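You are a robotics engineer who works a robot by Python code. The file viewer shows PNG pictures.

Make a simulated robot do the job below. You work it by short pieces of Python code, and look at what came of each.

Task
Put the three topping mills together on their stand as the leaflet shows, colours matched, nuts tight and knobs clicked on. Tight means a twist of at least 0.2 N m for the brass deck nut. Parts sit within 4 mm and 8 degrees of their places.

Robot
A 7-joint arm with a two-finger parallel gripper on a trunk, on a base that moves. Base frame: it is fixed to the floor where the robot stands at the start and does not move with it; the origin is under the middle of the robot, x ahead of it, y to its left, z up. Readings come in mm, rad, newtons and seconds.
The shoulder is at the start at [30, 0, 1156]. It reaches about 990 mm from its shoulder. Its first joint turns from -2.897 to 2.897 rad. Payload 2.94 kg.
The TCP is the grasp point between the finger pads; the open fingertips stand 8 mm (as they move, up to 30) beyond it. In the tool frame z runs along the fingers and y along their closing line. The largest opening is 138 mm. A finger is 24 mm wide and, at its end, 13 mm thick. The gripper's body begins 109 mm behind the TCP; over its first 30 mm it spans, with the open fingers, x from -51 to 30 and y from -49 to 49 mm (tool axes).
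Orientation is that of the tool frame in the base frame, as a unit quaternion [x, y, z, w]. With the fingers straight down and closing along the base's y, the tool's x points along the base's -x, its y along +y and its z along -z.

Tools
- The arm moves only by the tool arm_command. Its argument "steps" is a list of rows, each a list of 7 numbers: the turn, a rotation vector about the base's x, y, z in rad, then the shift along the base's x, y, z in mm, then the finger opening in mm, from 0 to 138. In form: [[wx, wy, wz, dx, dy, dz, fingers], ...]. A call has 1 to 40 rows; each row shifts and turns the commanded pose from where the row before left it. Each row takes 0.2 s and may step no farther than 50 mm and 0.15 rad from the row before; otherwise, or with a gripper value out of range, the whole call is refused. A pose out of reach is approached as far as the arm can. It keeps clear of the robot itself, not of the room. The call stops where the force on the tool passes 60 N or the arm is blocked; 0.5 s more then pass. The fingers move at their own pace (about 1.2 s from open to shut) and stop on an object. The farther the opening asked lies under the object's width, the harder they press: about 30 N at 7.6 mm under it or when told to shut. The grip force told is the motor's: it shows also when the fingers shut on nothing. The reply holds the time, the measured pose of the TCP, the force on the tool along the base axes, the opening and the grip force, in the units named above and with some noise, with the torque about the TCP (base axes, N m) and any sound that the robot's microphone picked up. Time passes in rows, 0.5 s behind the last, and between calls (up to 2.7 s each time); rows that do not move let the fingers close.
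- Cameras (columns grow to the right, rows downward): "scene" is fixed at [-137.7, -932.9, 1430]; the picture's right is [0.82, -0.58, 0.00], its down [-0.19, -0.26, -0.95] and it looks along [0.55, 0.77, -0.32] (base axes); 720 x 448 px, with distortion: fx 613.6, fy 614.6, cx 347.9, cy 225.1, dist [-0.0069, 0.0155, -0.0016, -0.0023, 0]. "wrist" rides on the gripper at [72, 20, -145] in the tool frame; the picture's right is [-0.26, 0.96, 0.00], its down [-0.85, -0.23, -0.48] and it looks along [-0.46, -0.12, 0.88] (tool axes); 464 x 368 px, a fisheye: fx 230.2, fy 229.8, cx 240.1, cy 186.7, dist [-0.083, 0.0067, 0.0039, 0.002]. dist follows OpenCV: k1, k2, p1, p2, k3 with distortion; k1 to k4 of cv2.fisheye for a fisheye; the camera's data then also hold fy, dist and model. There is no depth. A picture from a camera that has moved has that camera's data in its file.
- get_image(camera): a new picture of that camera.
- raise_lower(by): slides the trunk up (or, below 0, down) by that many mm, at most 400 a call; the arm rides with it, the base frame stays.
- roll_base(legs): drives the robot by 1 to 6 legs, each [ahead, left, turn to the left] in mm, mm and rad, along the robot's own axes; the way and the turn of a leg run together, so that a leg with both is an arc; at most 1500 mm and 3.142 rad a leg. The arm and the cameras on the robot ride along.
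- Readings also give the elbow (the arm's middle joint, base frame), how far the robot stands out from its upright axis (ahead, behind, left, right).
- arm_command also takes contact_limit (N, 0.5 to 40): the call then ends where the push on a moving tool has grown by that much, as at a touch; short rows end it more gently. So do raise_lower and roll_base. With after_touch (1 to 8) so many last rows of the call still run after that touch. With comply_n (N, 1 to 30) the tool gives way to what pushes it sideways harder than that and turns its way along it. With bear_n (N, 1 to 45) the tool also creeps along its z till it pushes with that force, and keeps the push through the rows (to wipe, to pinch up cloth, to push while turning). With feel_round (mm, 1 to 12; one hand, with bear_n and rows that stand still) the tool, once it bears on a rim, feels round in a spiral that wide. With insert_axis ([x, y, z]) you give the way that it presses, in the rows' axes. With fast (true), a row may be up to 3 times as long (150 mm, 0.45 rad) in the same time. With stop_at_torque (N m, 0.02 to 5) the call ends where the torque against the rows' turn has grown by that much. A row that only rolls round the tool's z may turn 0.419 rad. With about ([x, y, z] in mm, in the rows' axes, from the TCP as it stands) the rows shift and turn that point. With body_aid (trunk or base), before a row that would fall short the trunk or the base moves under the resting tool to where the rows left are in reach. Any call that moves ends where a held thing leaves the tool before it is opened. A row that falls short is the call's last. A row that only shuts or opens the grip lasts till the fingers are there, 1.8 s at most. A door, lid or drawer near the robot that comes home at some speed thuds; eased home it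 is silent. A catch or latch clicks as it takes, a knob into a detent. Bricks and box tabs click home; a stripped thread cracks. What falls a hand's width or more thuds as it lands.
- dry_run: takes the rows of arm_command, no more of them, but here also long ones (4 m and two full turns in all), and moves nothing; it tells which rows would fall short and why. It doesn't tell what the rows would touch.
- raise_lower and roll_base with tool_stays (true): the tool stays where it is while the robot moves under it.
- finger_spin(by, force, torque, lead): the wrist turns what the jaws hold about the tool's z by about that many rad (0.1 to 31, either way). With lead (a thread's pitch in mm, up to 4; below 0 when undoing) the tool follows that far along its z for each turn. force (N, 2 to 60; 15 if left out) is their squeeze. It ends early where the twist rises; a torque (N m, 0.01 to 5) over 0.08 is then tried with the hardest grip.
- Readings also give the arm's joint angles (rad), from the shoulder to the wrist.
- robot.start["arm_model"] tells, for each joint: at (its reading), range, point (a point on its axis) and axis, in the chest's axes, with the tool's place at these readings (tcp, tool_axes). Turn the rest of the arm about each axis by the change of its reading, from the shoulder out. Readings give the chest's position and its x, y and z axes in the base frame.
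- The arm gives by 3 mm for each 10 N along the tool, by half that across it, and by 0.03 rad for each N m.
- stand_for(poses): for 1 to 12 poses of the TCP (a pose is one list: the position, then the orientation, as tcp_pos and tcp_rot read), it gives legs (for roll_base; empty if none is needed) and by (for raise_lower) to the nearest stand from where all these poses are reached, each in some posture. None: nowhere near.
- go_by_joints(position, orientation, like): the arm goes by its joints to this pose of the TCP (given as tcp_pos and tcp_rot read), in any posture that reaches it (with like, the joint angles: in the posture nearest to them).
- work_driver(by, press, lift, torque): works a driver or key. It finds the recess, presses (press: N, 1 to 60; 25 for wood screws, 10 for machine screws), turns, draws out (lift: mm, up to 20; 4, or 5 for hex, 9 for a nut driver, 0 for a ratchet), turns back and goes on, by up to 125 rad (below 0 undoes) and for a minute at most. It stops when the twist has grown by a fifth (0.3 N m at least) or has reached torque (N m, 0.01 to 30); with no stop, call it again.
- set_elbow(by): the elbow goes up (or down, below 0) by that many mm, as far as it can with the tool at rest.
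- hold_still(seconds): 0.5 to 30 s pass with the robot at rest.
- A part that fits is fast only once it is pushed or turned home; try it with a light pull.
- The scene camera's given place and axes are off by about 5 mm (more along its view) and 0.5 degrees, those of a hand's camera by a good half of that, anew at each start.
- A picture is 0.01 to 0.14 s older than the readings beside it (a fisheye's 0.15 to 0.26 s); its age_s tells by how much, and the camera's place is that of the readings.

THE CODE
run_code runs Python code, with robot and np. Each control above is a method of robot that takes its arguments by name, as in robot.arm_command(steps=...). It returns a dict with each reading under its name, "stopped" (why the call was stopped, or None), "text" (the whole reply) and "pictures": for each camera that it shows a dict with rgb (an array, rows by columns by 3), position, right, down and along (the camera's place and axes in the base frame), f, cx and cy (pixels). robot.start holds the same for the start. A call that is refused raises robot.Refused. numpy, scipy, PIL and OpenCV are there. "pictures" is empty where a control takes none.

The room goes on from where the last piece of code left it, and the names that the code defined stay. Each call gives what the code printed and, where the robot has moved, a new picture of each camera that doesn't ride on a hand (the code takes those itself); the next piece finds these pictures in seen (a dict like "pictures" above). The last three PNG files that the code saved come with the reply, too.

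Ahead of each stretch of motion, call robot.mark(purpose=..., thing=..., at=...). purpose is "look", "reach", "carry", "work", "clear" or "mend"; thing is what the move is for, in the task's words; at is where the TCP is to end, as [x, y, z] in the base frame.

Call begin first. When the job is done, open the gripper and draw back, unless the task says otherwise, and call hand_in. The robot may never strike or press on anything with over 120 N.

Request:
begin()

```text
The code runs in /workdir/runs/start0.
time: 0.0
tcp_pos: [321.5, -142.6, 1071.0]
tcp_rot: [0.0, 1.0, -0.001, 0.001]
ft_force: [0.1, 0.4, 0.1]
torque: [-0.03, -0.03, 0.03]
opening: 138.3
grip_force: 0.0
joint angles: [0.328, -0.045, -0.122, 2.227, -0.007, 0.958, -0.445]
elbow: [44.6, -12.6, 1517.5]
trunk travel left (down, up): [-376.0, 78.0]
robot x, y, heading: [0.3, -3.3, -0.003]
stands out: [373.0, 283.0, 283.0, 283.0]
chest position: [-1.4, 1.2, 1156.1]
chest axes: [[1.0, 0.0, 0.0], [0.0, 1.0, 0.0], [0.0, 0.0, 1.0]]
at 0 s; pictures: scene
```

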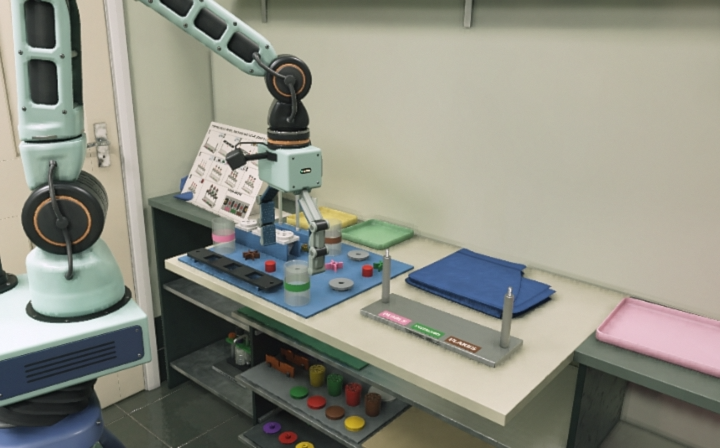

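```python
import numpy as np, cv2
from PIL import Image
print(robot.start.keys())
for k,v in robot.start.items():
    if k not in ('pictures',): print(k, v)
print({k:(v.keys()) for k,v in robot.start['pictures'].items()})
s=robot.get_image(camera='scene'); w=robot.get_image(camera='wrist')
print(s['text']); print(w['text'])
for r in (s,w):
    for k,p in r['pictures'].items():
        print(k,{a:b for a,b in p.items() if a!='rgb'})
def save(rgb,name,sc=1,box=None):
    im=Image.fromarray(rgb)
    if box: im=im.crop(box)
    im=im.resize((int(im.width*sc),int(im.height*sc)),Image.LANCZOS); im.save(name)
save(s['pictures']['scene']['rgb'],'s.png',4,(160,110,430,330))
save(w['pictures']['wrist']['rgb'],'w.png',3)
```

```text
dict_keys(['stopped', 'text', 'time', 'tcp_pos', 'tcp_rot', 'ft_force', 'torque', 'opening', 'grip_force', 'joint angles', 'elbow', 'trunk travel left (down, up)', 'robot x, y, heading', 'stands out', 'chest position', 'chest axes', 'pictures', 'arm_model'])
stopped None
text time: 0.0
tcp_pos: [321.5, -142.6, 1071.0]
tcp_rot: [0.0, 1.0, -0.001, 0.001]
ft_force: [0.1, 0.4, 0.1]
torque: [-0.03, -0.03, 0.03]
opening: 138.3
grip_force: 0.0
joint angles: [0.328, -0.045, -0.122, 2.227, -0.007, 0.958, -0.445]
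elbow: [44.6, -12.6, 1517.5]
trunk travel left (down, up): [-376.0, 78.0]
robot x, y, heading: [0.3, -3.3, -0.003]
stands out: [373.0, 283.0, 283.0, 283.0]
chest position: [-1.4, 1.2, 1156.1]
chest axes: [[1.0, 0.0, 0.0], [0.0, 1.0, 0.0], [0.0, 0.0, 1.0]]
time 0.0
tcp_pos [321.5, -142.6, 1071.0]
tcp_rot [0.0, 1.0, -0.001, 0.001]
ft_force [0.1, 0.4, 0.1]
torque [-0.03, -0.03, 0.03]
opening 138.3
grip_force 0.0
joint angles [0.328, -0.045, -0.122, 2.227, -0.007, 0.958, -0.445]
elbow [44.6, -12.6, 1517.5]
trunk travel left (down, up) [-376.0, 78.0]
robot x, y, heading [0.3, -3.3, -0.003]
stands out [373.0, 283.0, 283.0, 283.0]
chest position [-1.4, 1.2, 1156.1]
chest axes [[1.0, 0.0, 0.0], [0.0, 1.0, 0.0], [0.0, 0.0, 1.0]]
arm_model {'at': [0.32795, -0.04573, -0.12217, 2.22704, -0.00733, 0.95819, -0.44541], 'range': [[-2.86234, 2.86234], [-1.46608, 2.05949], [-2.56563, 2.56563], [0.03491, 2.56563], [-2.86234, 2.86234], [-2.00713, 2.00713], [-3.00197, 3.00197]], 'point': [[30.0, 0.0, -140.0], [30.0, 0.0, 0.0], [25.3, 1.6, 107.9], [45.2, -9.6, 361.2], [145.6, -57.8, 324.9], [321.4, -142.0, 188.4], [321.5, -142.1, 118.4]], 'axis': [[0.0, 0.0, -1.0], [0.3222, 0.9467, 0.0], [-0.0432, 0.0147, 0.999], [0.4351, 0.9004, 0.0056], [0.7389, -0.3535, -0.5736], [0.4313, 0.9022, -0.0004], [0.0014, -0.0011, -1.0]], 'slides': [False, False, False, False, False, False, False], 'tcp': [321.8, -142.3, -83.6], 'tool_axes': [[-1.0, 0.0006, -0.0014], [0.0006, 1.0, -0.0011], [0.0014, -0.0011, -1.0]]}
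{'scene': dict_keys(['position', 'right', 'down', 'along', 'f', 'cx', 'cy', 'fy', 'dist', 'model', 'age_s', 'rgb']), 'wrist': dict_keys(['position', 'right', 'down', 'along', 'f', 'cx', 'cy', 'fy', 'dist', 'model', 'age_s', 'rgb'])}
taken
taken
scene {'position': array([-137.7, -932.9, 1430. ]), 'right': array([ 0.8166, -0.5772,  0.    ]), 'down': array([-0.186 , -0.2632, -0.9466]), 'along': array([ 0.5464,  0.773 , -0.3223]), 'f': 613.6, 'cx': 347.9, 'cy': 225.1, 'fy': 614.6, 'dist': array([-0.0069,  0.0155, -0.0016, -0.0023,  0.    ]), 'model': 'radial', 'age_s': 0.102}
wrist {'position': array([ 250. , -121.2, 1217.9]), 'right': array([ 2.635e-01,  9.646e-01, -6.000e-04]), 'down': array([ 0.8472, -0.2311,  0.4782]), 'along': array([ 0.4612, -0.1266, -0.8783]), 'f': 230.2, 'cx': 240.1, 'cy': 186.7, 'fy': 229.8, 'dist': array([-0.083 ,  0.0067,  0.0039,  0.002 ]), 'model': 'fisheye', 'age_s': 0.193}
at 0 s; pictures: s.png, w.png
```

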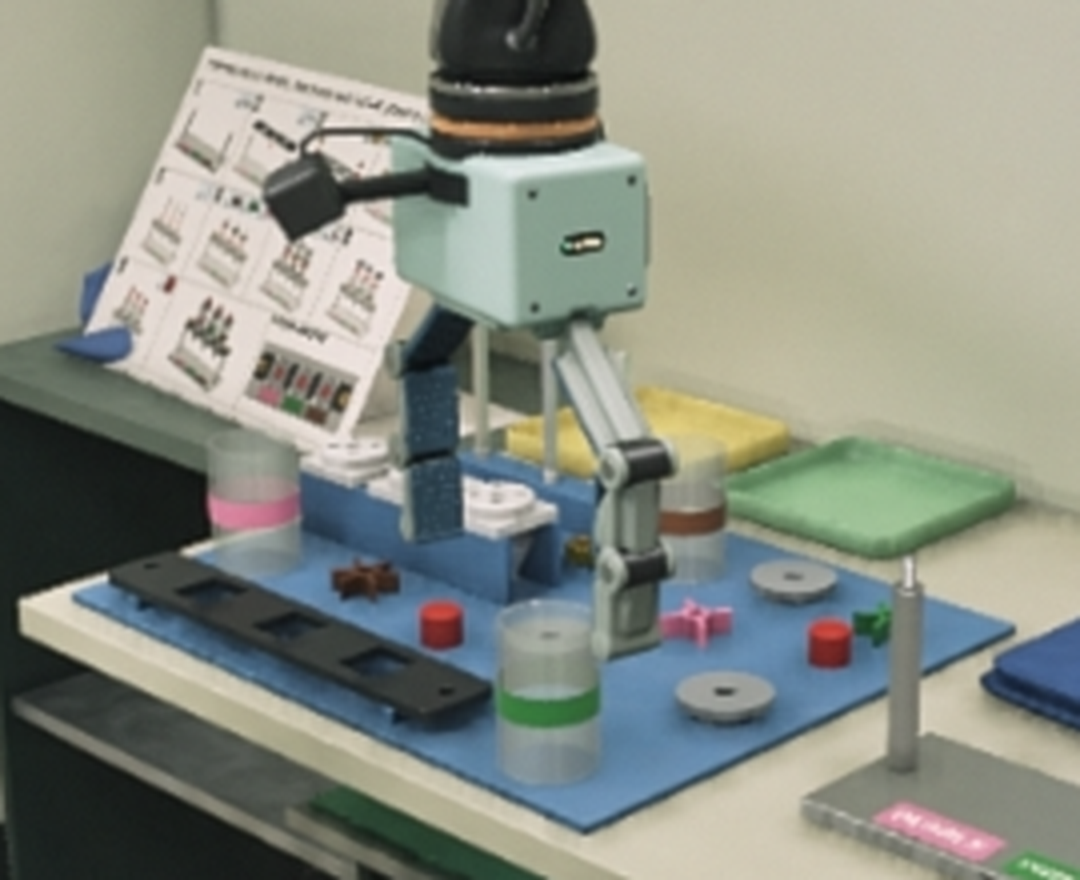

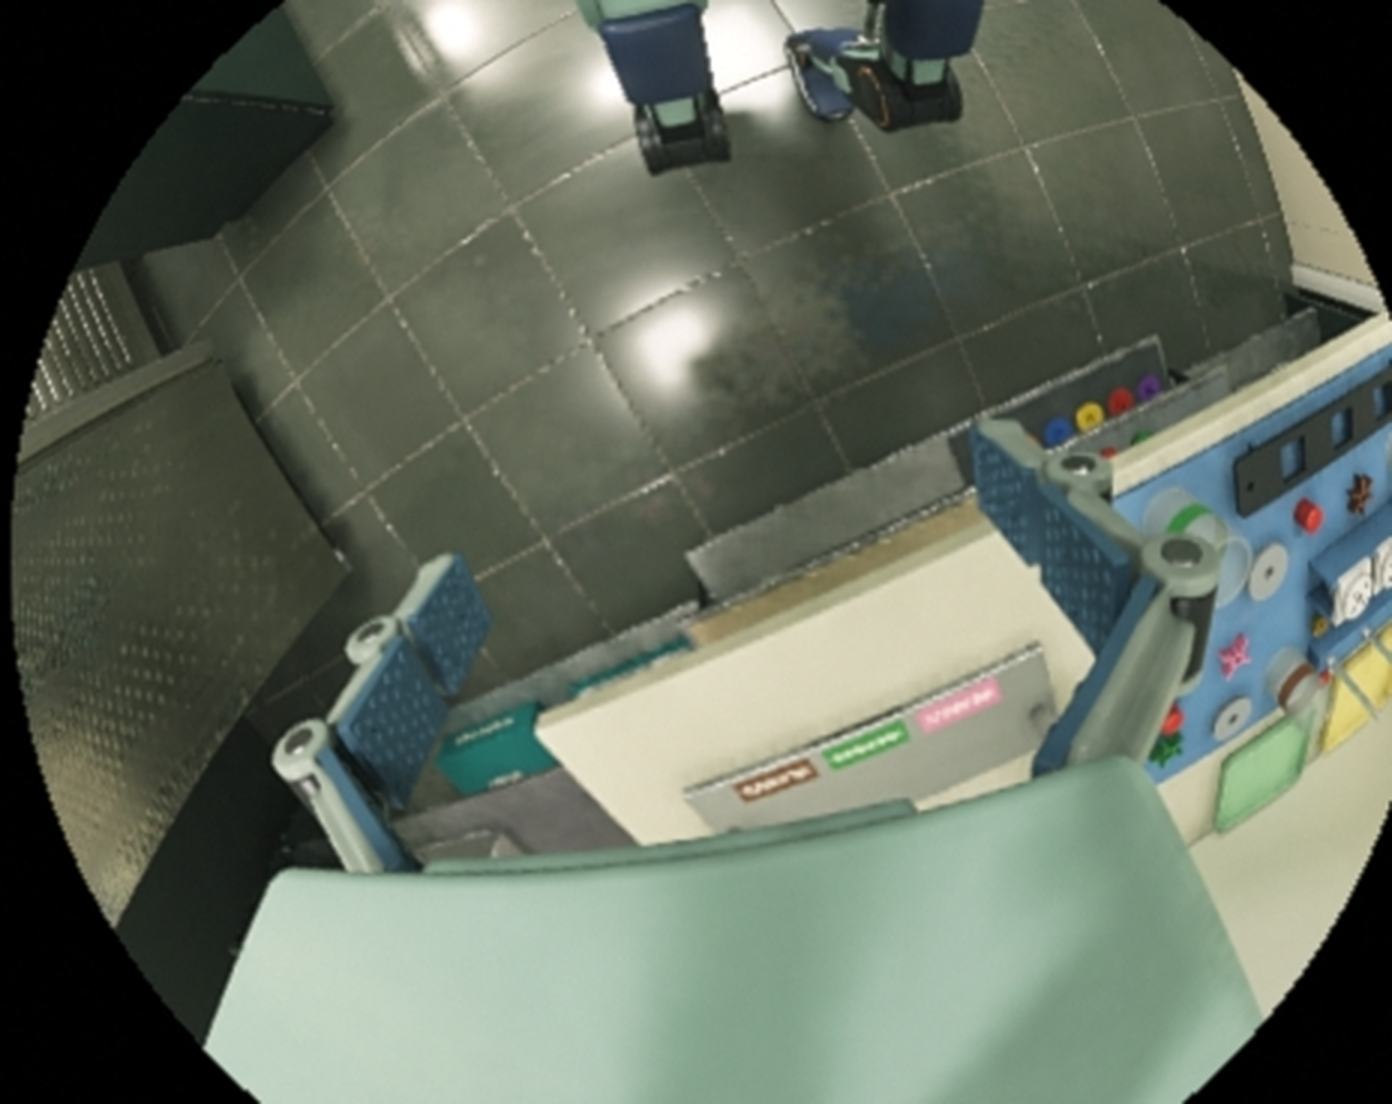

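```python
from scipy.spatial.transform import Rotation as R
def Kd(p):
    return np.array([[p['f'],0,p['cx']],[0,p['fy'],p['cy']],[0,0,1.]]), np.array(p['dist'],float)
def Rc(p): return np.array([p['right'],p['down'],p['along']],float).T
def ray(p,u,v):
    K,d=Kd(p); pt=np.array([[[u,v]]],float)
    if p['model']=='fisheye':
        xd=(u-p['cx'])/p['f']; yd=(v-p['cy'])/p['fy']; td=np.hypot(xd,yd); t=td
        for i in range(20):
            f=t*(1+d[0]*t**2+d[1]*t**4+d[2]*t**6+d[3]*t**8)-td
            t-=f/(1+3*d[0]*t**2+5*d[1]*t**4+7*d[2]*t**6+9*d[3]*t**8)
        c=np.array([np.sin(t)*xd/max(td,1e-9),np.sin(t)*yd/max(td,1e-9),np.cos(t)])
    else:
        x,y=cv2.undistortPoints(pt,K,d)[0,0]; c=np.array([x,y,1.])
    r=Rc(p)@c; return np.array(p['position'],float), r/np.linalg.norm(r)
def proj(p,P):
    P=np.atleast_2d(np.array(P,float)); c=(P-np.array(p['position']))@Rc(p); K,d=Kd(p)
    if p['model']=='fisheye':
        r=np.hypot(c[:,0],c[:,1]); t=np.arctan2(r,c[:,2]); td=t*(1+d[0]*t**2+d[1]*t**4+d[2]*t**6+d[3]*t**8)
        s=td/np.maximum(r,1e-9)
        return np.stack([p['cx']+p['f']*s*c[:,0],p['cy']+p['fy']*s*c[:,1]],1)
    return cv2.projectPoints(c,np.zeros(3),np.zeros(3),K,d)[0][:,0]
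def onz(p,u,v,z):
    o,r=ray(p,u,v); return o+r*(z-o[2])/r[2]
def tri(*obs):
    A=np.zeros((3,3));b=np.zeros(3);rs=[]
    for p,u,v in obs:
        o,r=ray(p,u,v);M=np.eye(3)-np.outer(r,r);A+=M;b+=M@o;rs.append((o,M))
    X=np.linalg.solve(A,b); return X.round(1),[round(float(np.linalg.norm(M@(X-o))),1) for o,M in rs]
def grab(cam,n=4):
    ps=[robot.get_image(camera=cam)['pictures'][cam] for i in range(n)]
    p=dict(ps[-1]); p['rgb']=np.mean([q['rgb'].astype(float) for q in ps],0).round().astype(np.uint8)
    for k in ('position','right','down','along'): p[k]=np.mean([q[k] for q in ps],0)
    return p
from PIL import ImageDraw
def zoom(p,name,box=None,sc=4,grid=10,pts=None):
    im=Image.fromarray(p['rgb'])
    if box is None: box=(0,0,im.width,im.height)
    im=im.crop(box); im=im.resize((int(im.width*sc),int(im.height*sc)),Image.BICUBIC)
    d=ImageDraw.Draw(im)
    if grid:
        for x in range((box[0]//grid+1)*grid,box[2],grid):
            X=(x+.5-box[0])*sc; d.line([X,0,X,8],fill='red'); d.text((X+2,8),str(x),fill='yellow')
        for y in range((box[1]//grid+1)*grid,box[3],grid):
            Y=(y+.5-box[1])*sc; d.line([0,Y,8,Y],fill='red'); d.text((10,Y-5),str(y),fill='yellow')
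    if pts is not None:
        for u,v in pts:
            X=(u+.5-box[0])*sc;Y=(v+.5-box[1])*sc; d.ellipse([X-2,Y-2,X+2,Y+2],outline='red')
    im.save(name)
S0=grab('scene',8);W0=grab('wrist',4)
print(tri((S0,504,415),(W0,538/3,718/3)))
print(tri((S0,360.5,309.5),(W0,1042/3,647/3)))
print(tri((S0,496,362),(W0,686/3,792/3)))
print(tri((S0,270,264),(W0,1310/3,515/3)))
print(tri((S0,341,283),(W0,1270/3,572/3)))
print(tri((S0,358,254),(W0,1233/3,718/3)))
zoom(S0,'s.png',(170,110,300,235),8,grid=10)
zoom(S0,'s2.png',(340,230,540,380),6,grid=10)
```

```text
(array([ 580.3, -372.1,  794.5]), [1.1, 1.1])
(array([591.9,  44.3, 822.7]), [5.3, 5.3])
(array([ 675.5, -268.6,  813.1]), [0.7, 0.7])
(array([529.3, 335.5, 846.5]), [7.4, 7.4])
(array([804.1, 498.2, 646.9]), [38.2, 38.2])
(array([757.2, 281.7, 840.8]), [5.5, 5.5])
at 0 s; pictures: s.png, s2.png
```

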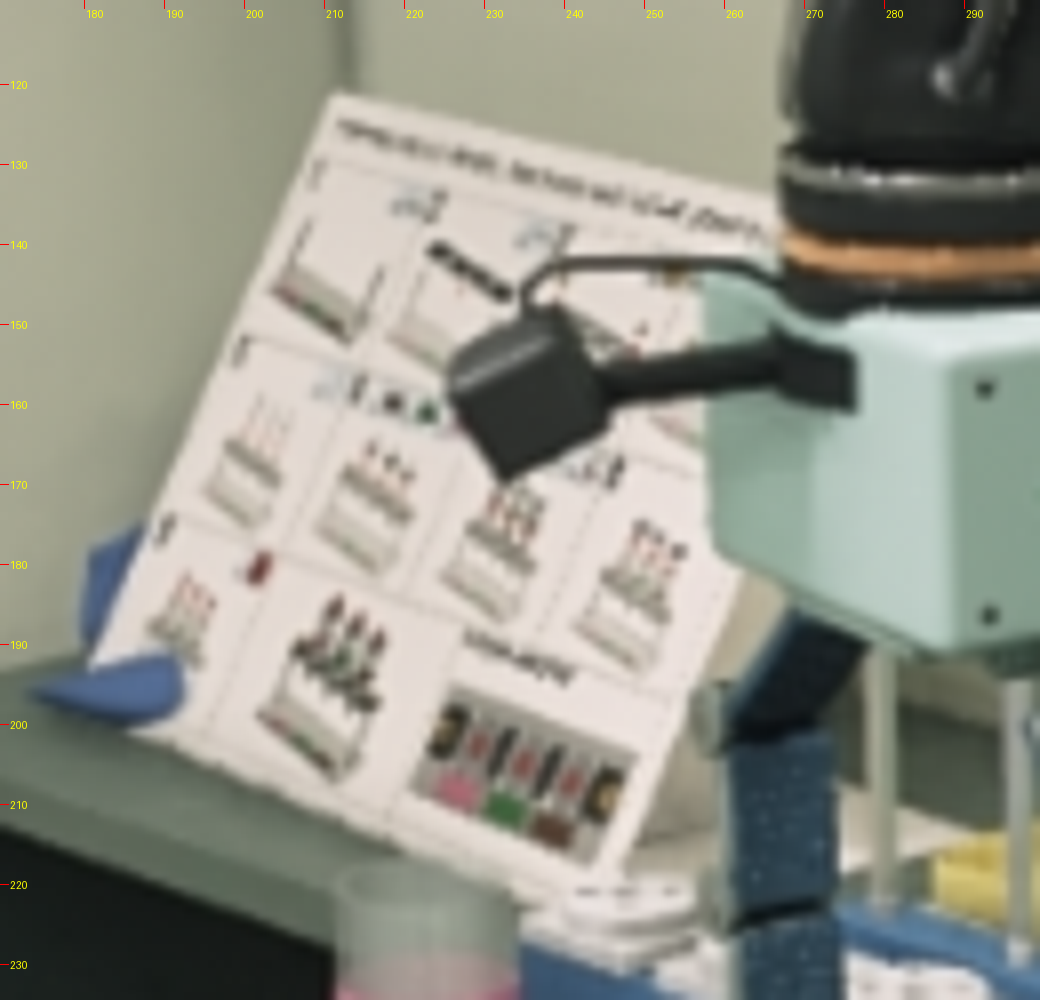

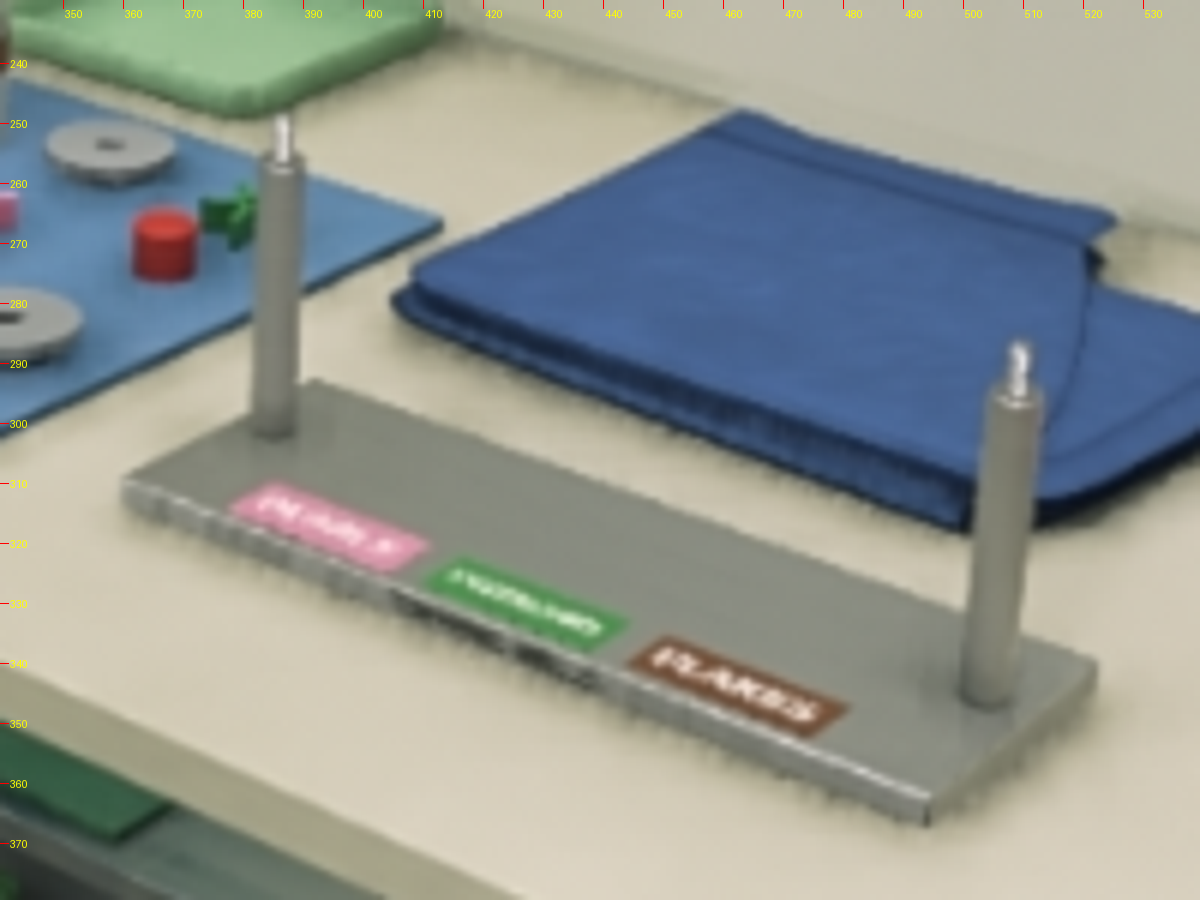

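```python
zoom(S0,'s.png',(160,190,420,330),5,grid=10)
zoom(W0,'w.png',(340,100,464,290),6,grid=10)
zoom(W0,'w2.png',(160,150,380,300),5,grid=10)
```

```text
at 0 s; pictures: s.png, w.png, w2.png
```

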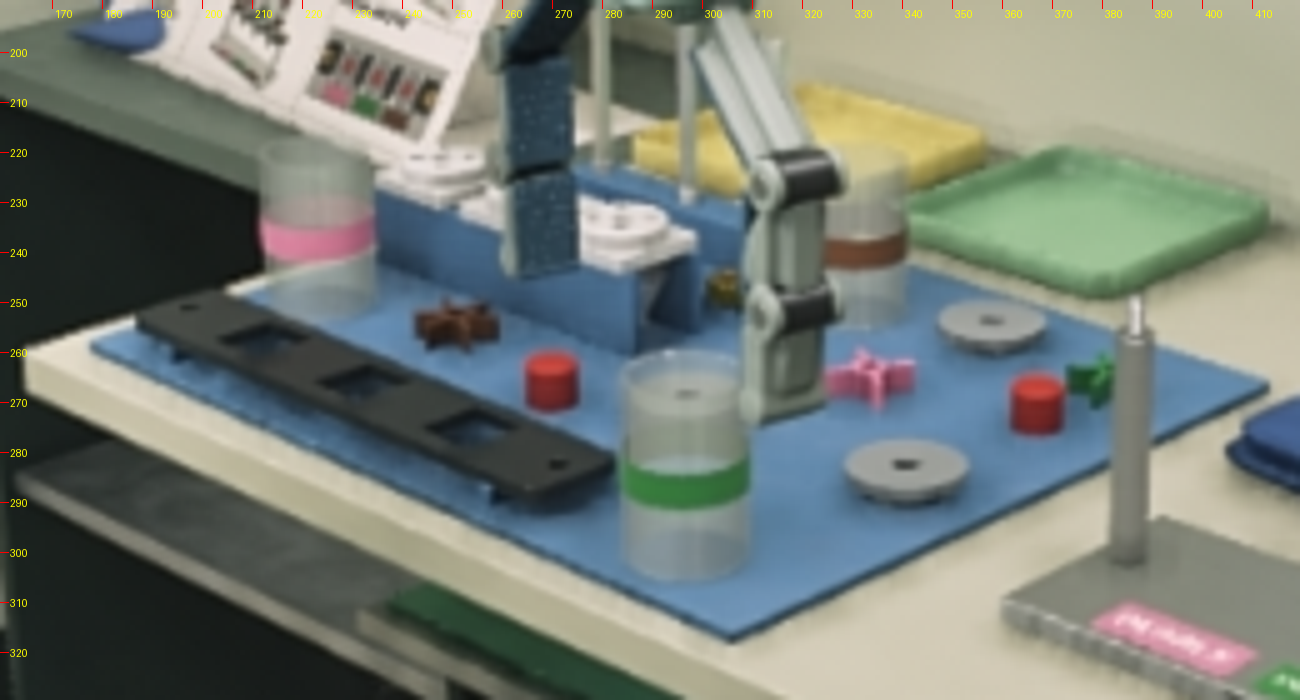

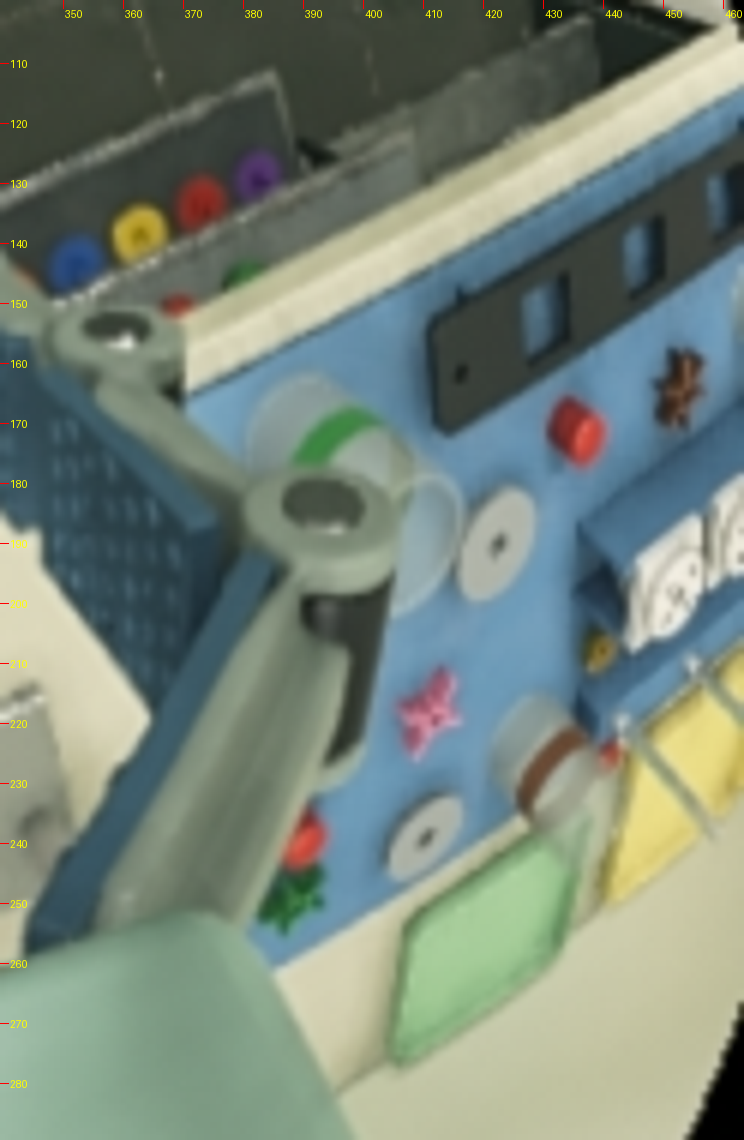

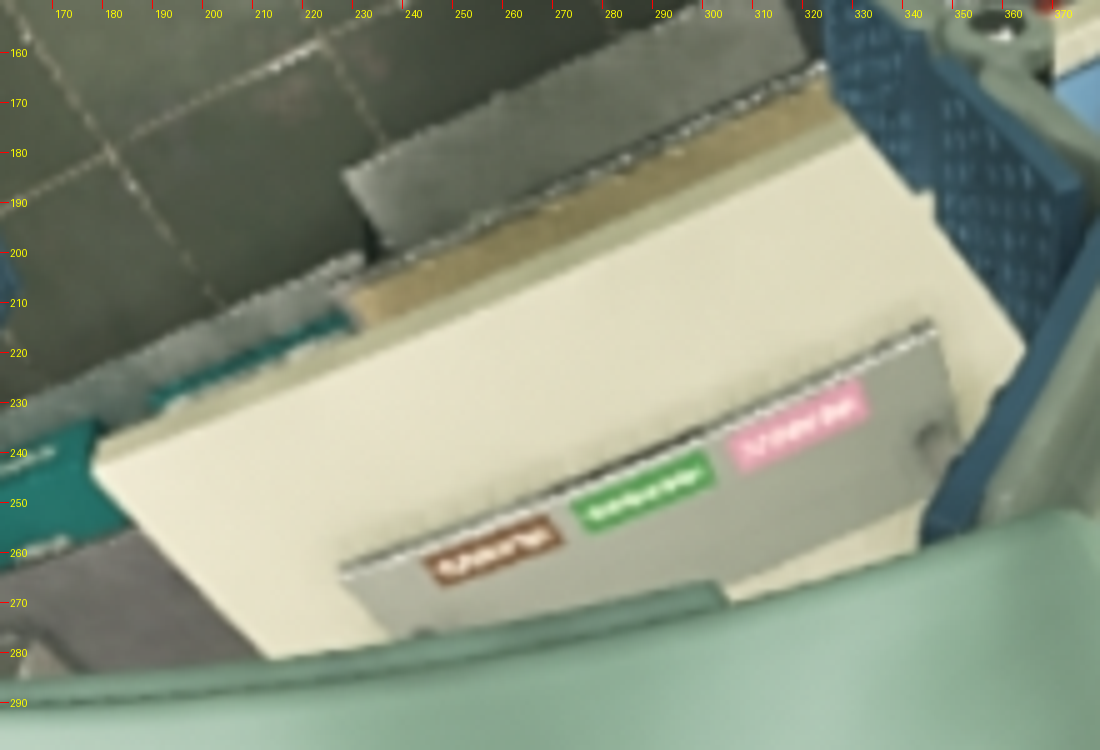

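```python
for n,a,b in [('stand FL',(360,309.3),(346.3,215.3)),('stand FR',(494,362.5),(227.5,264.5)),('pinkstar',(333.5,263.5),(411,218.5)),('brownstar',(251,253),(452.5,164)),('lid far',(358,253.5),(410.3,239)),('red2',(367,266.5),(390.5,240)),('red1',(270,262),(437,172)),('deck hole',(271.5,282.5),(416,161.5)),('lid mid',(297,268),(422.3,190)),('label pink',(394.5,317),(319,234.7)),('label green',(427,330),(288,248)),('label brown',(462.5,343.7),(258,259.7)),('post base',(385,301),(345,237.5)),('table',(504,415),(178,243))]:
    print(n,tri((S0,*a),(W0,*b)))
```

```text
stand FL (array([587.2,  40.1, 826.1]), [5.0, 5.0])
stand FR (array([ 669.8, -270. ,  816.6]), [2.8, 2.8])
pinkstar (array([658.1, 249.9, 846.7]), [4.5, 4.5])
brownstar (array([518.4, 413.5, 852.7]), [8.8, 8.8])
lid far (array([750.9, 274.4, 844.7]), [4.0, 4.0])
red2 (array([709.4, 180.4, 849.3]), [3.4, 3.4])
red1 (array([523.6, 325.2, 856.4]), [6.9, 6.9])
deck hole (array([482.9, 242.1, 842.1]), [7.6, 7.6])
lid mid (array([570.9, 277.2, 846.4]), [6.3, 6.3])
label pink (array([624.8, -31.4, 825.7]), [4.1, 4.1])
label green (array([ 646. , -110.4,  822.8]), [3.8, 3.8])
label brown (array([ 668.1, -189.5,  820.1]), [3.3, 3.3])
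post base (array([654.1,  36.5, 829.8]), [5.6, 5.6])
table (array([ 580.9, -375.2,  800.3]), [3.7, 3.7])
at 0 s; pictures: none, as the robot has not moved
```

```python
from scipy.optimize import least_squares
for z in (800,820,840):
    print(z,[onz(S0,u,v,z).round() for u,v in [(180,195),(243,225),(164,261),(504,415),(178,259),(306,317),(413,266.5)]])
# leaflet rectangle fit
def f(x):
    o=np.array([x[0],x[1],820.]); a=np.array([np.sin(x[2]),-np.cos(x[2]),0]); n=np.array([np.cos(x[2]),np.sin(x[2]),0]); up=n*np.sin(x[3])+np.array([0,0,np.cos(x[3])])
    W,H=x[4],x[5]
    pts=[o,o+a*W,o+up*H]
    uv=proj(S0,pts); r=list((uv-np.array([[179,197],[244,225],[211,121]])).ravel())
    # top edge through (266,133.5); right edge through (262,181)
    for A,B,q in [(o+up*H,o+up*H+a*W,(266,133.5)),(o+a*W,o+a*W+up*H,(262,181))]:
        u=proj(S0,[A,B]); d=u[1]-u[0]; d/=np.linalg.norm(d); e=np.array(q)-u[0]; r.append(d[0]*e[1]-d[1]*e[0])
    return r
r=least_squares(f,[450,900,0.2,0.4,300,220]); print(r.x,r.fun)
```

```text
800 [array([ 621., 1220.,  800.]), array([658., 771., 800.]), array([348., 619., 800.]), array([ 576., -377.,  800.]), array([384., 611., 800.]), array([491., 117., 800.]), array([875., 199., 800.])]
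820 [array([ 597., 1152.,  820.]), array([633., 717., 820.]), array([332., 570., 820.]), array([ 553., -394.,  820.]), array([368., 562., 820.]), array([471.,  83., 820.]), array([843., 163., 820.])]
840 [array([ 573., 1083.,  840.]), array([608., 663., 840.]), array([317., 520., 840.]), array([ 530., -412.,  840.]), array([351., 513., 840.]), array([451.,  50., 840.]), array([811., 127., 840.])]
[5.84016254e+02 1.12787384e+03 1.24490632e-01 5.33272014e-01
 4.14698650e+02 2.94804316e+02] [ 0.01516661  0.07737138 -0.05659598 -0.08486178 -0.01137604 -0.14588768
 -0.11784276 -0.08577066]
at 0 s; pictures: none, as the robot has not moved
```

```python
print(tri((S0,238,379),(W0,385,111)), onz(W0,385,111,400), onz(W0,228,184,400), onz(W0,228,184,200))
LOG=[]
def st(r,keys=('stopped','time','tcp_pos','tcp_rot','ft_force','torque','opening','grip_force')):
    global LAST
    LAST=r; LOG.append({k:v for k,v in r.items() if k!='pictures'})
    print({k:r.get(k) for k in keys}); 
    ex=[l for l in r['text'].split('\n') if not l.startswith(('time','tcp_','ft_force','torque','opening','grip_force','joint angles','elbow','trunk travel','robot x','stands out','chest'))]
    if ex: print('   >>',ex)
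    return r
robot.mark(purpose='look',thing='leaflet',at=[420,90,1071])
r=st(robot.roll_base(legs=[[95,143,0.225]]))
print(r['text'])
W1=grab('wrist');S1=grab('scene',6)
zoom(W1,'w.png',None,3,grid=20)
zoom(S1,'s.png',(160,110,420,330),5,grid=10)
```

```text
(array([439.7, 362.5, 532. ]), [11.1, 11.1]) [488.09459285 449.87030361 400.        ] [ 654.71188994 -282.80559114  400.        ] [ 753.67555052 -322.32279157  200.        ]
{'stopped': None, 'time': 2.0, 'tcp_pos': [425.5, 85.3, 1072.9], 'tcp_rot': [-0.112, 0.994, -0.001, 0.001], 'ft_force': [-0.5, 0.4, 0.0], 'torque': [0.01, -0.02, -0.01], 'opening': 138.3, 'grip_force': 0.0}
time: 2.0
tcp_pos: [425.5, 85.3, 1072.9]
tcp_rot: [-0.112, 0.994, -0.001, 0.001]
ft_force: [-0.5, 0.4, 0.0]
torque: [0.01, -0.02, -0.01]
opening: 138.3
grip_force: 0.0
joint angles: [0.328, -0.045, -0.122, 2.227, -0.009, 0.958, -0.445]
elbow: [125.3, 157.0, 1515.2]
trunk travel left (down, up): [-376.0, 78.0]
robot x, y, heading: [78.7, 157.9, 0.228]
stands out: [373.0, 283.0, 283.0, 283.0]
chest position: [80.4, 152.2, 1154.4]
chest axes: [[0.975, 0.2223, 0.0001], [-0.2223, 0.975, 0.0003], [0.0, -0.0003, 1.0]]
at 2 s; pictures: scene, w.png, s.png
```

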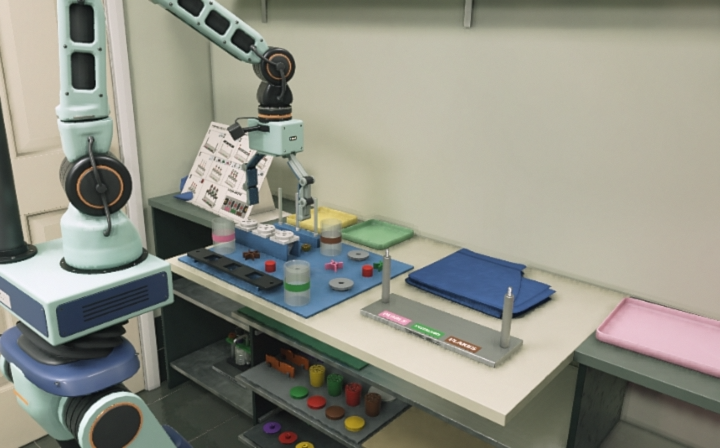

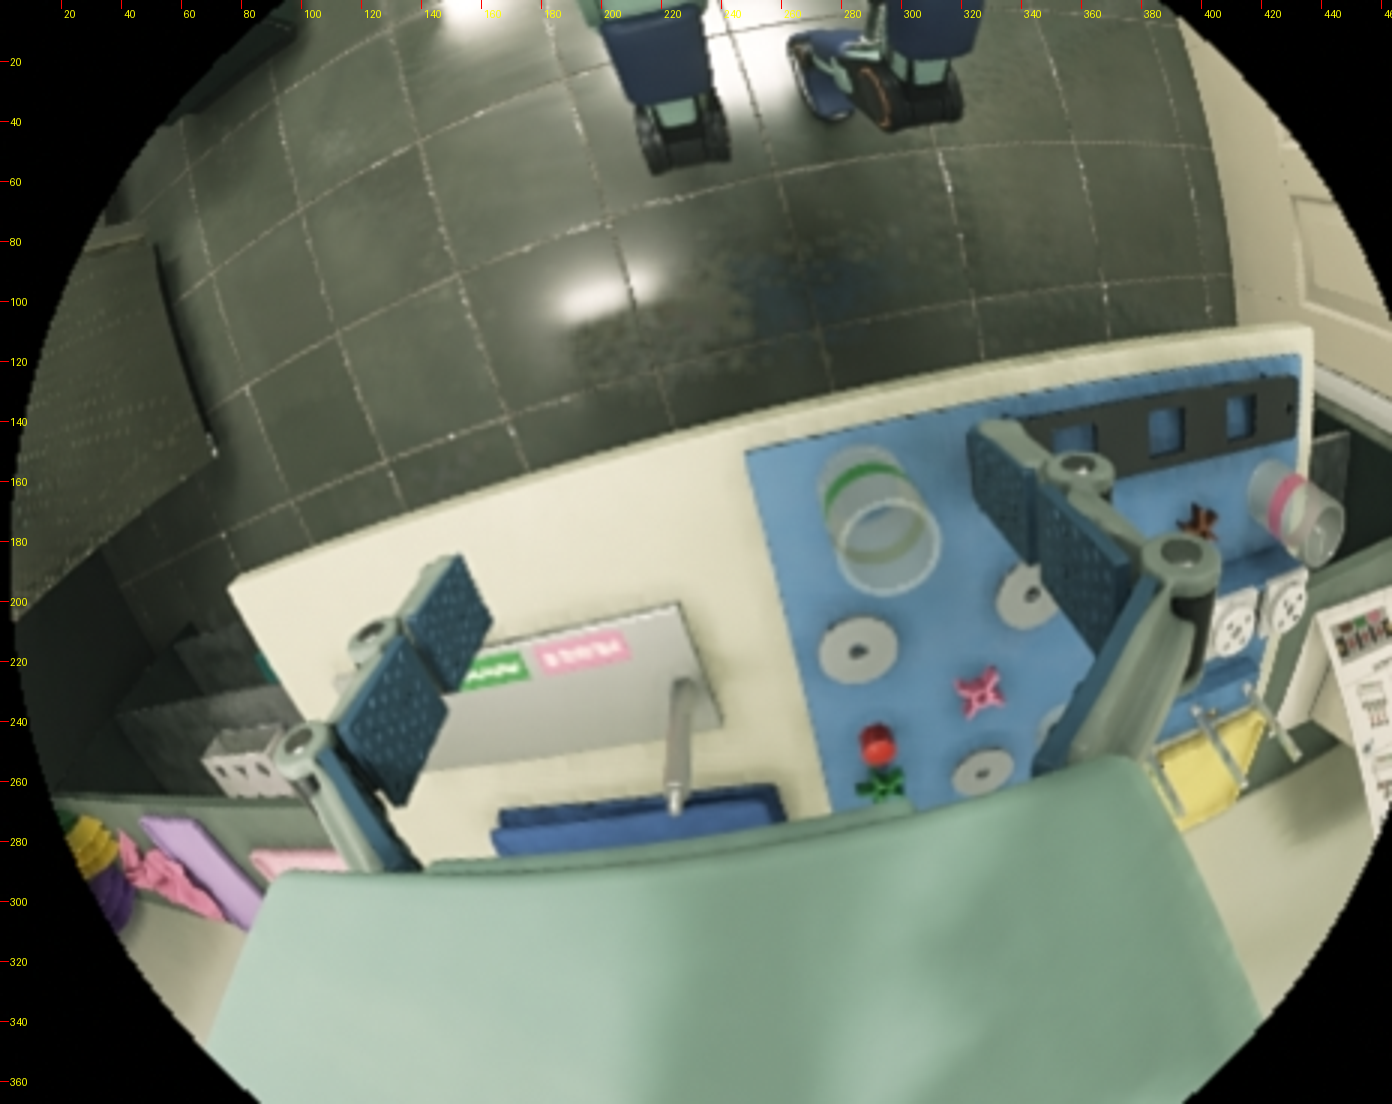

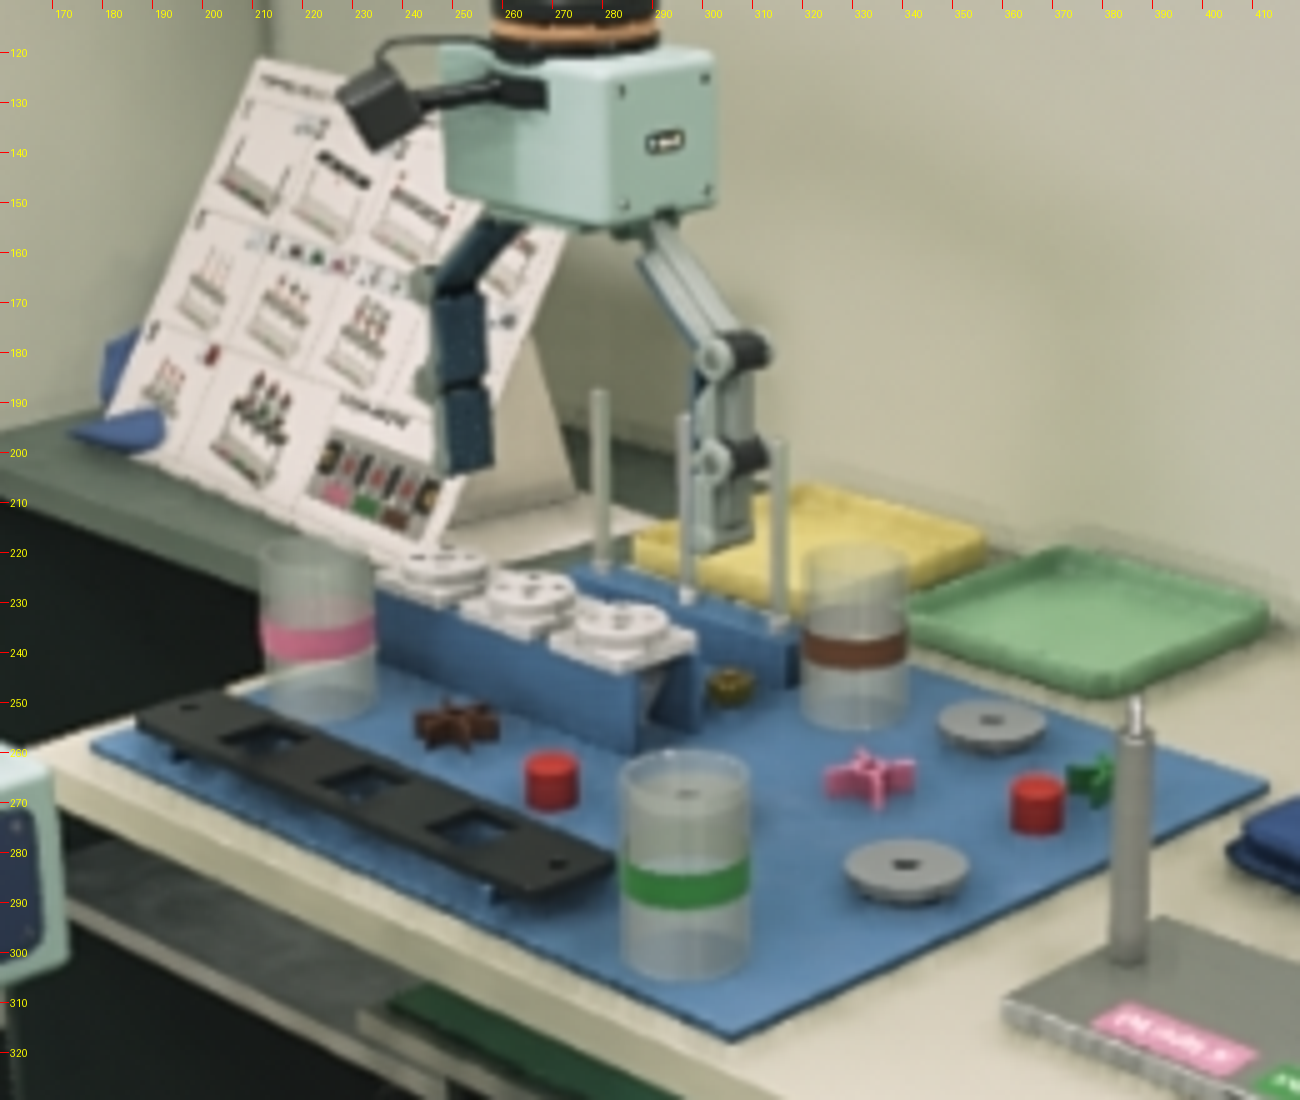

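```python
for n,s,a,b in [('stand FL',(360,309.3),(346.3,215.3),(226,200.7)),('pinkstar',(333.5,263.5),(411,218.5),(326.3,230)),('brownstar',(251,253),(452.5,164),(399,173)),('lid far',(358,253.5),(410.3,239),(327,257.5)),('red2',(367,266.5),(390.5,240),(292.3,248.7)),('lid mid',(297,268),(422.3,190),(344,197.7)),('label pink',(394.5,317),(319,234.7),(193.3,217.3)),('table',(504,415),(178,243),(76,196))]:
    print(n,tri((W1,*b),(W0,*a)),tri((W1,*b),(S0,*s)))
for i in range(4):
    r=robot.get_image(camera='wrist'); p=r['pictures']['wrist']; print(p['position'],p['along'],p['right'],p['age_s'], [k for k in r.keys()])
print(W1['position'],W0['position'])
zoom(W1,'w.png',(240,100,464,290),6,grid=10)
```

```text
stand FL (array([608.9,  49. , 805.9]), [2.1, 2.1]) (array([595.2,  52.2, 817.5]), [3.7, 3.7])
pinkstar (array([699.6, 285.1, 813.6]), [1.5, 1.5]) (array([675.8, 276. , 833. ]), [4.2, 4.2])
brownstar (array([547.7, 461. , 820.5]), [4.6, 4.6]) (array([531.4, 449.8, 836.7]), [4.8, 4.8])
lid far (array([797.7, 308.7, 815.3]), [0.0, 0.0]) (array([769.7, 297.8, 833.5]), [5.3, 5.3])
red2 (array([739.9, 200. , 827.2]), [1.8, 1.8]) (array([721.6, 196.8, 839.8]), [2.6, 2.6])
lid mid (array([607.6, 313.9, 813.6]), [0.3, 0.3]) (array([587.6, 304.3, 832.7]), [6.9, 6.9])
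label pink (array([647.5, -27.3, 807.7]), [0.3, 0.3]) (array([633.5, -22. , 819.2]), [4.5, 4.5])
table (array([ 594.7, -384.2,  789.2]), [0.2, 0.2]) (array([ 585.8, -372. ,  796.7]), [4.4, 4.4])
[ 350.8   90.5 1217.9] [ 0.4764 -0.0203 -0.879 ] [ 0.04    0.9992 -0.0014] 0.19 ['stopped', 'text', 'taken', 'pictures']
[ 350.8   90.5 1217.9] [ 0.4764 -0.0203 -0.879 ] [ 0.04    0.9992 -0.0014] 0.19 ['stopped', 'text', 'taken', 'pictures']
[ 350.8   90.5 1217.9] [ 0.4764 -0.0203 -0.879 ] [ 0.04    0.9992 -0.0014] 0.19 ['stopped', 'text', 'taken', 'pictures']
[ 350.8   90.5 1217.9] [ 0.4764 -0.0203 -0.879 ] [ 0.04    0.9992 -0.0014] 0.19 ['stopped', 'text', 'taken', 'pictures']
[ 350.8   90.5 1217.9] [ 250.  -121.2 1217.9]
at 2 s; pictures: w.png
```

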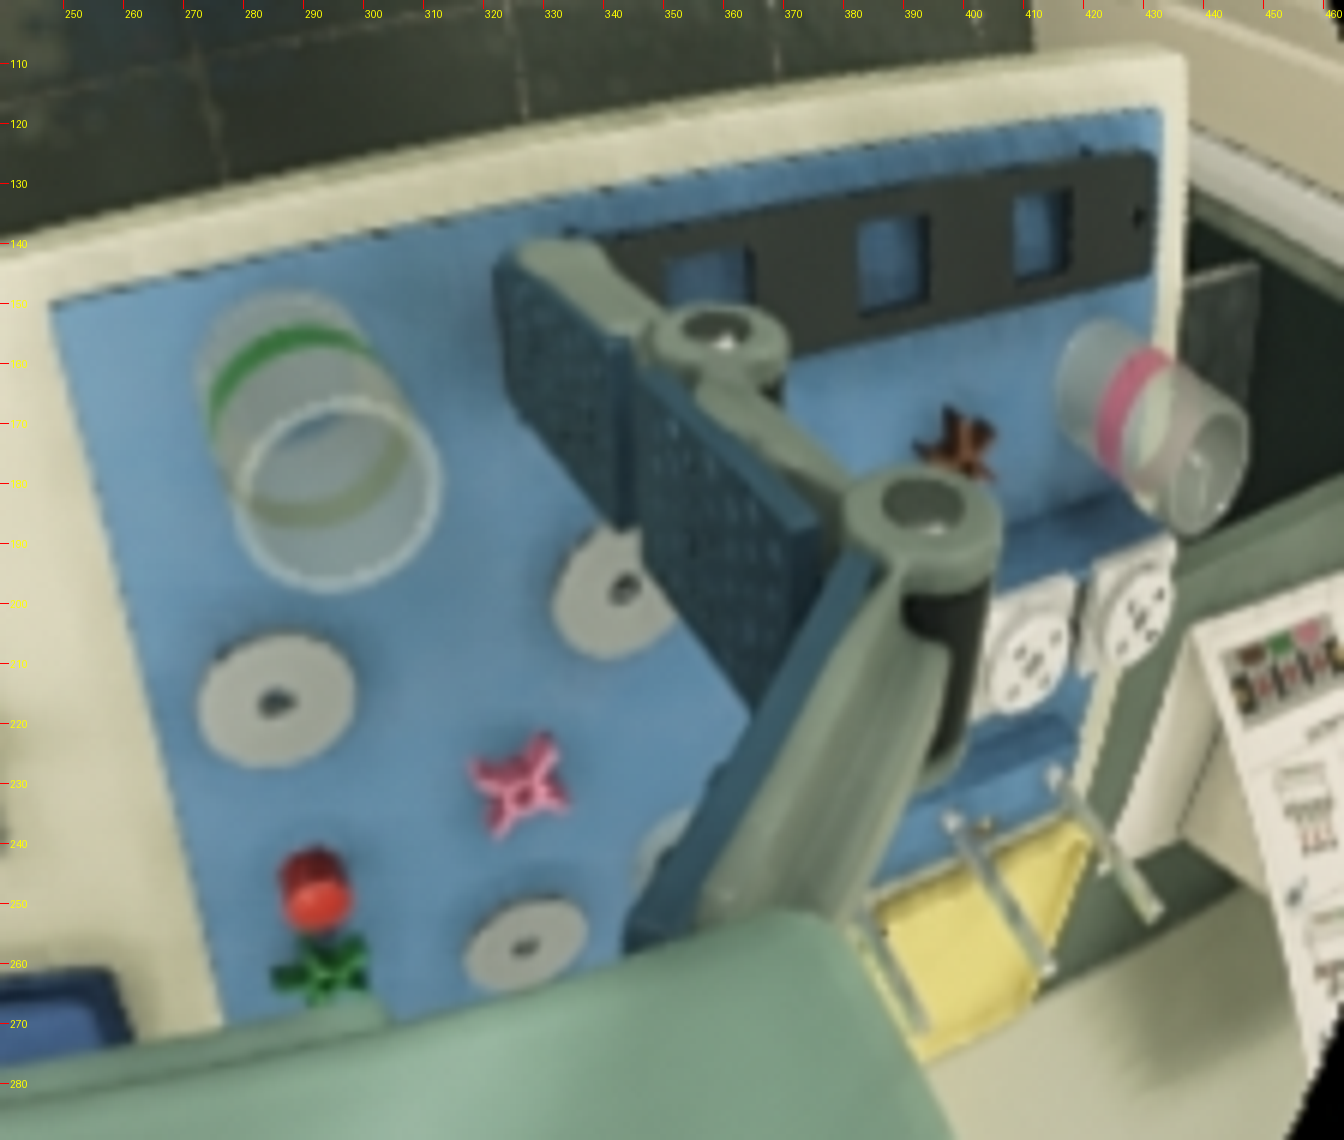

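```python
print(tri((W1,438,204.5),(S1,243,225)))
print(tri((W1,449,208.5),(S1,233.5,211)))  # green label of top view approx
for z in (790,800):
    E=np.array([onz(W1,u,v,z) for u,v in [(76,196),(160,168),(248,143),(340,120),(437,111)]]); print(E.round())
    print((E[:,:2]@np.array([.975,.223])).round())
print([onz(W1,u,v,800).round() for u,v in [(248,150.5),(433,117.5),(277,270)]])
print([onz(W1,u,v,808).round() for u,v in [(226,200.7),(240.3,240.5)]],onz(W0,227.5,264.5,808))
print(tri((W1,413,261),(S1,296.5,192.5)),tri((W1,431.5,251),(S1,279.5,188)),tri((W1,398,236),(S1,297,228.5)))
```

```text
(array([642.5, 709.7, 822.1]), [12.1, 12.1])
(array([629.9, 734.1, 863.3]), [16.5, 16.5])
[[ 594. -384.  790.]
 [ 530.  -89.  790.]
 [ 487.  100.  790.]
 [ 436.  290.  790.]
 [ 372.  617.  790.]]
[494. 497. 497. 490. 501.]
[[ 589. -372.  800.]
 [ 526.  -84.  800.]
 [ 483.  100.  800.]
 [ 434.  285.  800.]
 [ 372.  605.  800.]]
[491. 494. 494. 487. 497.]
[array([499.,  99., 800.]), array([393., 588., 800.]), array([847., 174., 800.])]
[array([605.,  50., 808.]), array([719.,  76., 808.])] [ 683.05022088 -274.35805461  808.        ]
(array([685.9, 471.3, 975.2]), [4.2, 4.2]) (array([670.9, 537.9, 975.2]), [4.6, 4.6]) (array([705.2, 501.8, 859.3]), [6.8, 6.8])
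at 2 s; pictures: none, as the robot has not moved
```

```python
robot.mark(purpose='look',thing='leaflet',at=[400,420,1072])
r=st(robot.roll_base(legs=[[50,330,0]]))
print(r['text'])
W2=grab('wrist');S2=grab('scene',6)
zoom(W2,'w.png',None,3,grid=20)
zoom(W2,'w2.png',(130,120,350,300),6,grid=10)
zoom(S2,'s.png',(160,110,420,330),5,grid=10)
```

```text
{'stopped': None, 'time': 5.4, 'tcp_pos': [403.2, 418.2, 1071.5], 'tcp_rot': [-0.112, 0.994, -0.001, 0.001], 'ft_force': [1.3, -0.8, -0.2], 'torque': [0.02, 0.01, -0.01], 'opening': 138.3, 'grip_force': 0.1}
time: 5.4
tcp_pos: [403.2, 418.2, 1071.5]
tcp_rot: [-0.112, 0.994, -0.001, 0.001]
ft_force: [1.3, -0.8, -0.2]
torque: [0.02, 0.01, -0.01]
opening: 138.3
grip_force: 0.1
joint angles: [0.328, -0.045, -0.122, 2.227, -0.007, 0.958, -0.445]
elbow: [100.7, 487.1, 1516.9]
trunk travel left (down, up): [-376.0, 78.0]
robot x, y, heading: [58.9, 484.2, 0.225]
stands out: [373.0, 283.0, 283.0, 283.0]
chest position: [56.2, 484.4, 1155.4]
chest axes: [[0.975, 0.2222, -0.0003], [-0.2222, 0.975, 0.0001], [0.0003, 0.0, 1.0]]
at 5 s; pictures: scene, w.png, w2.png, s.png
```

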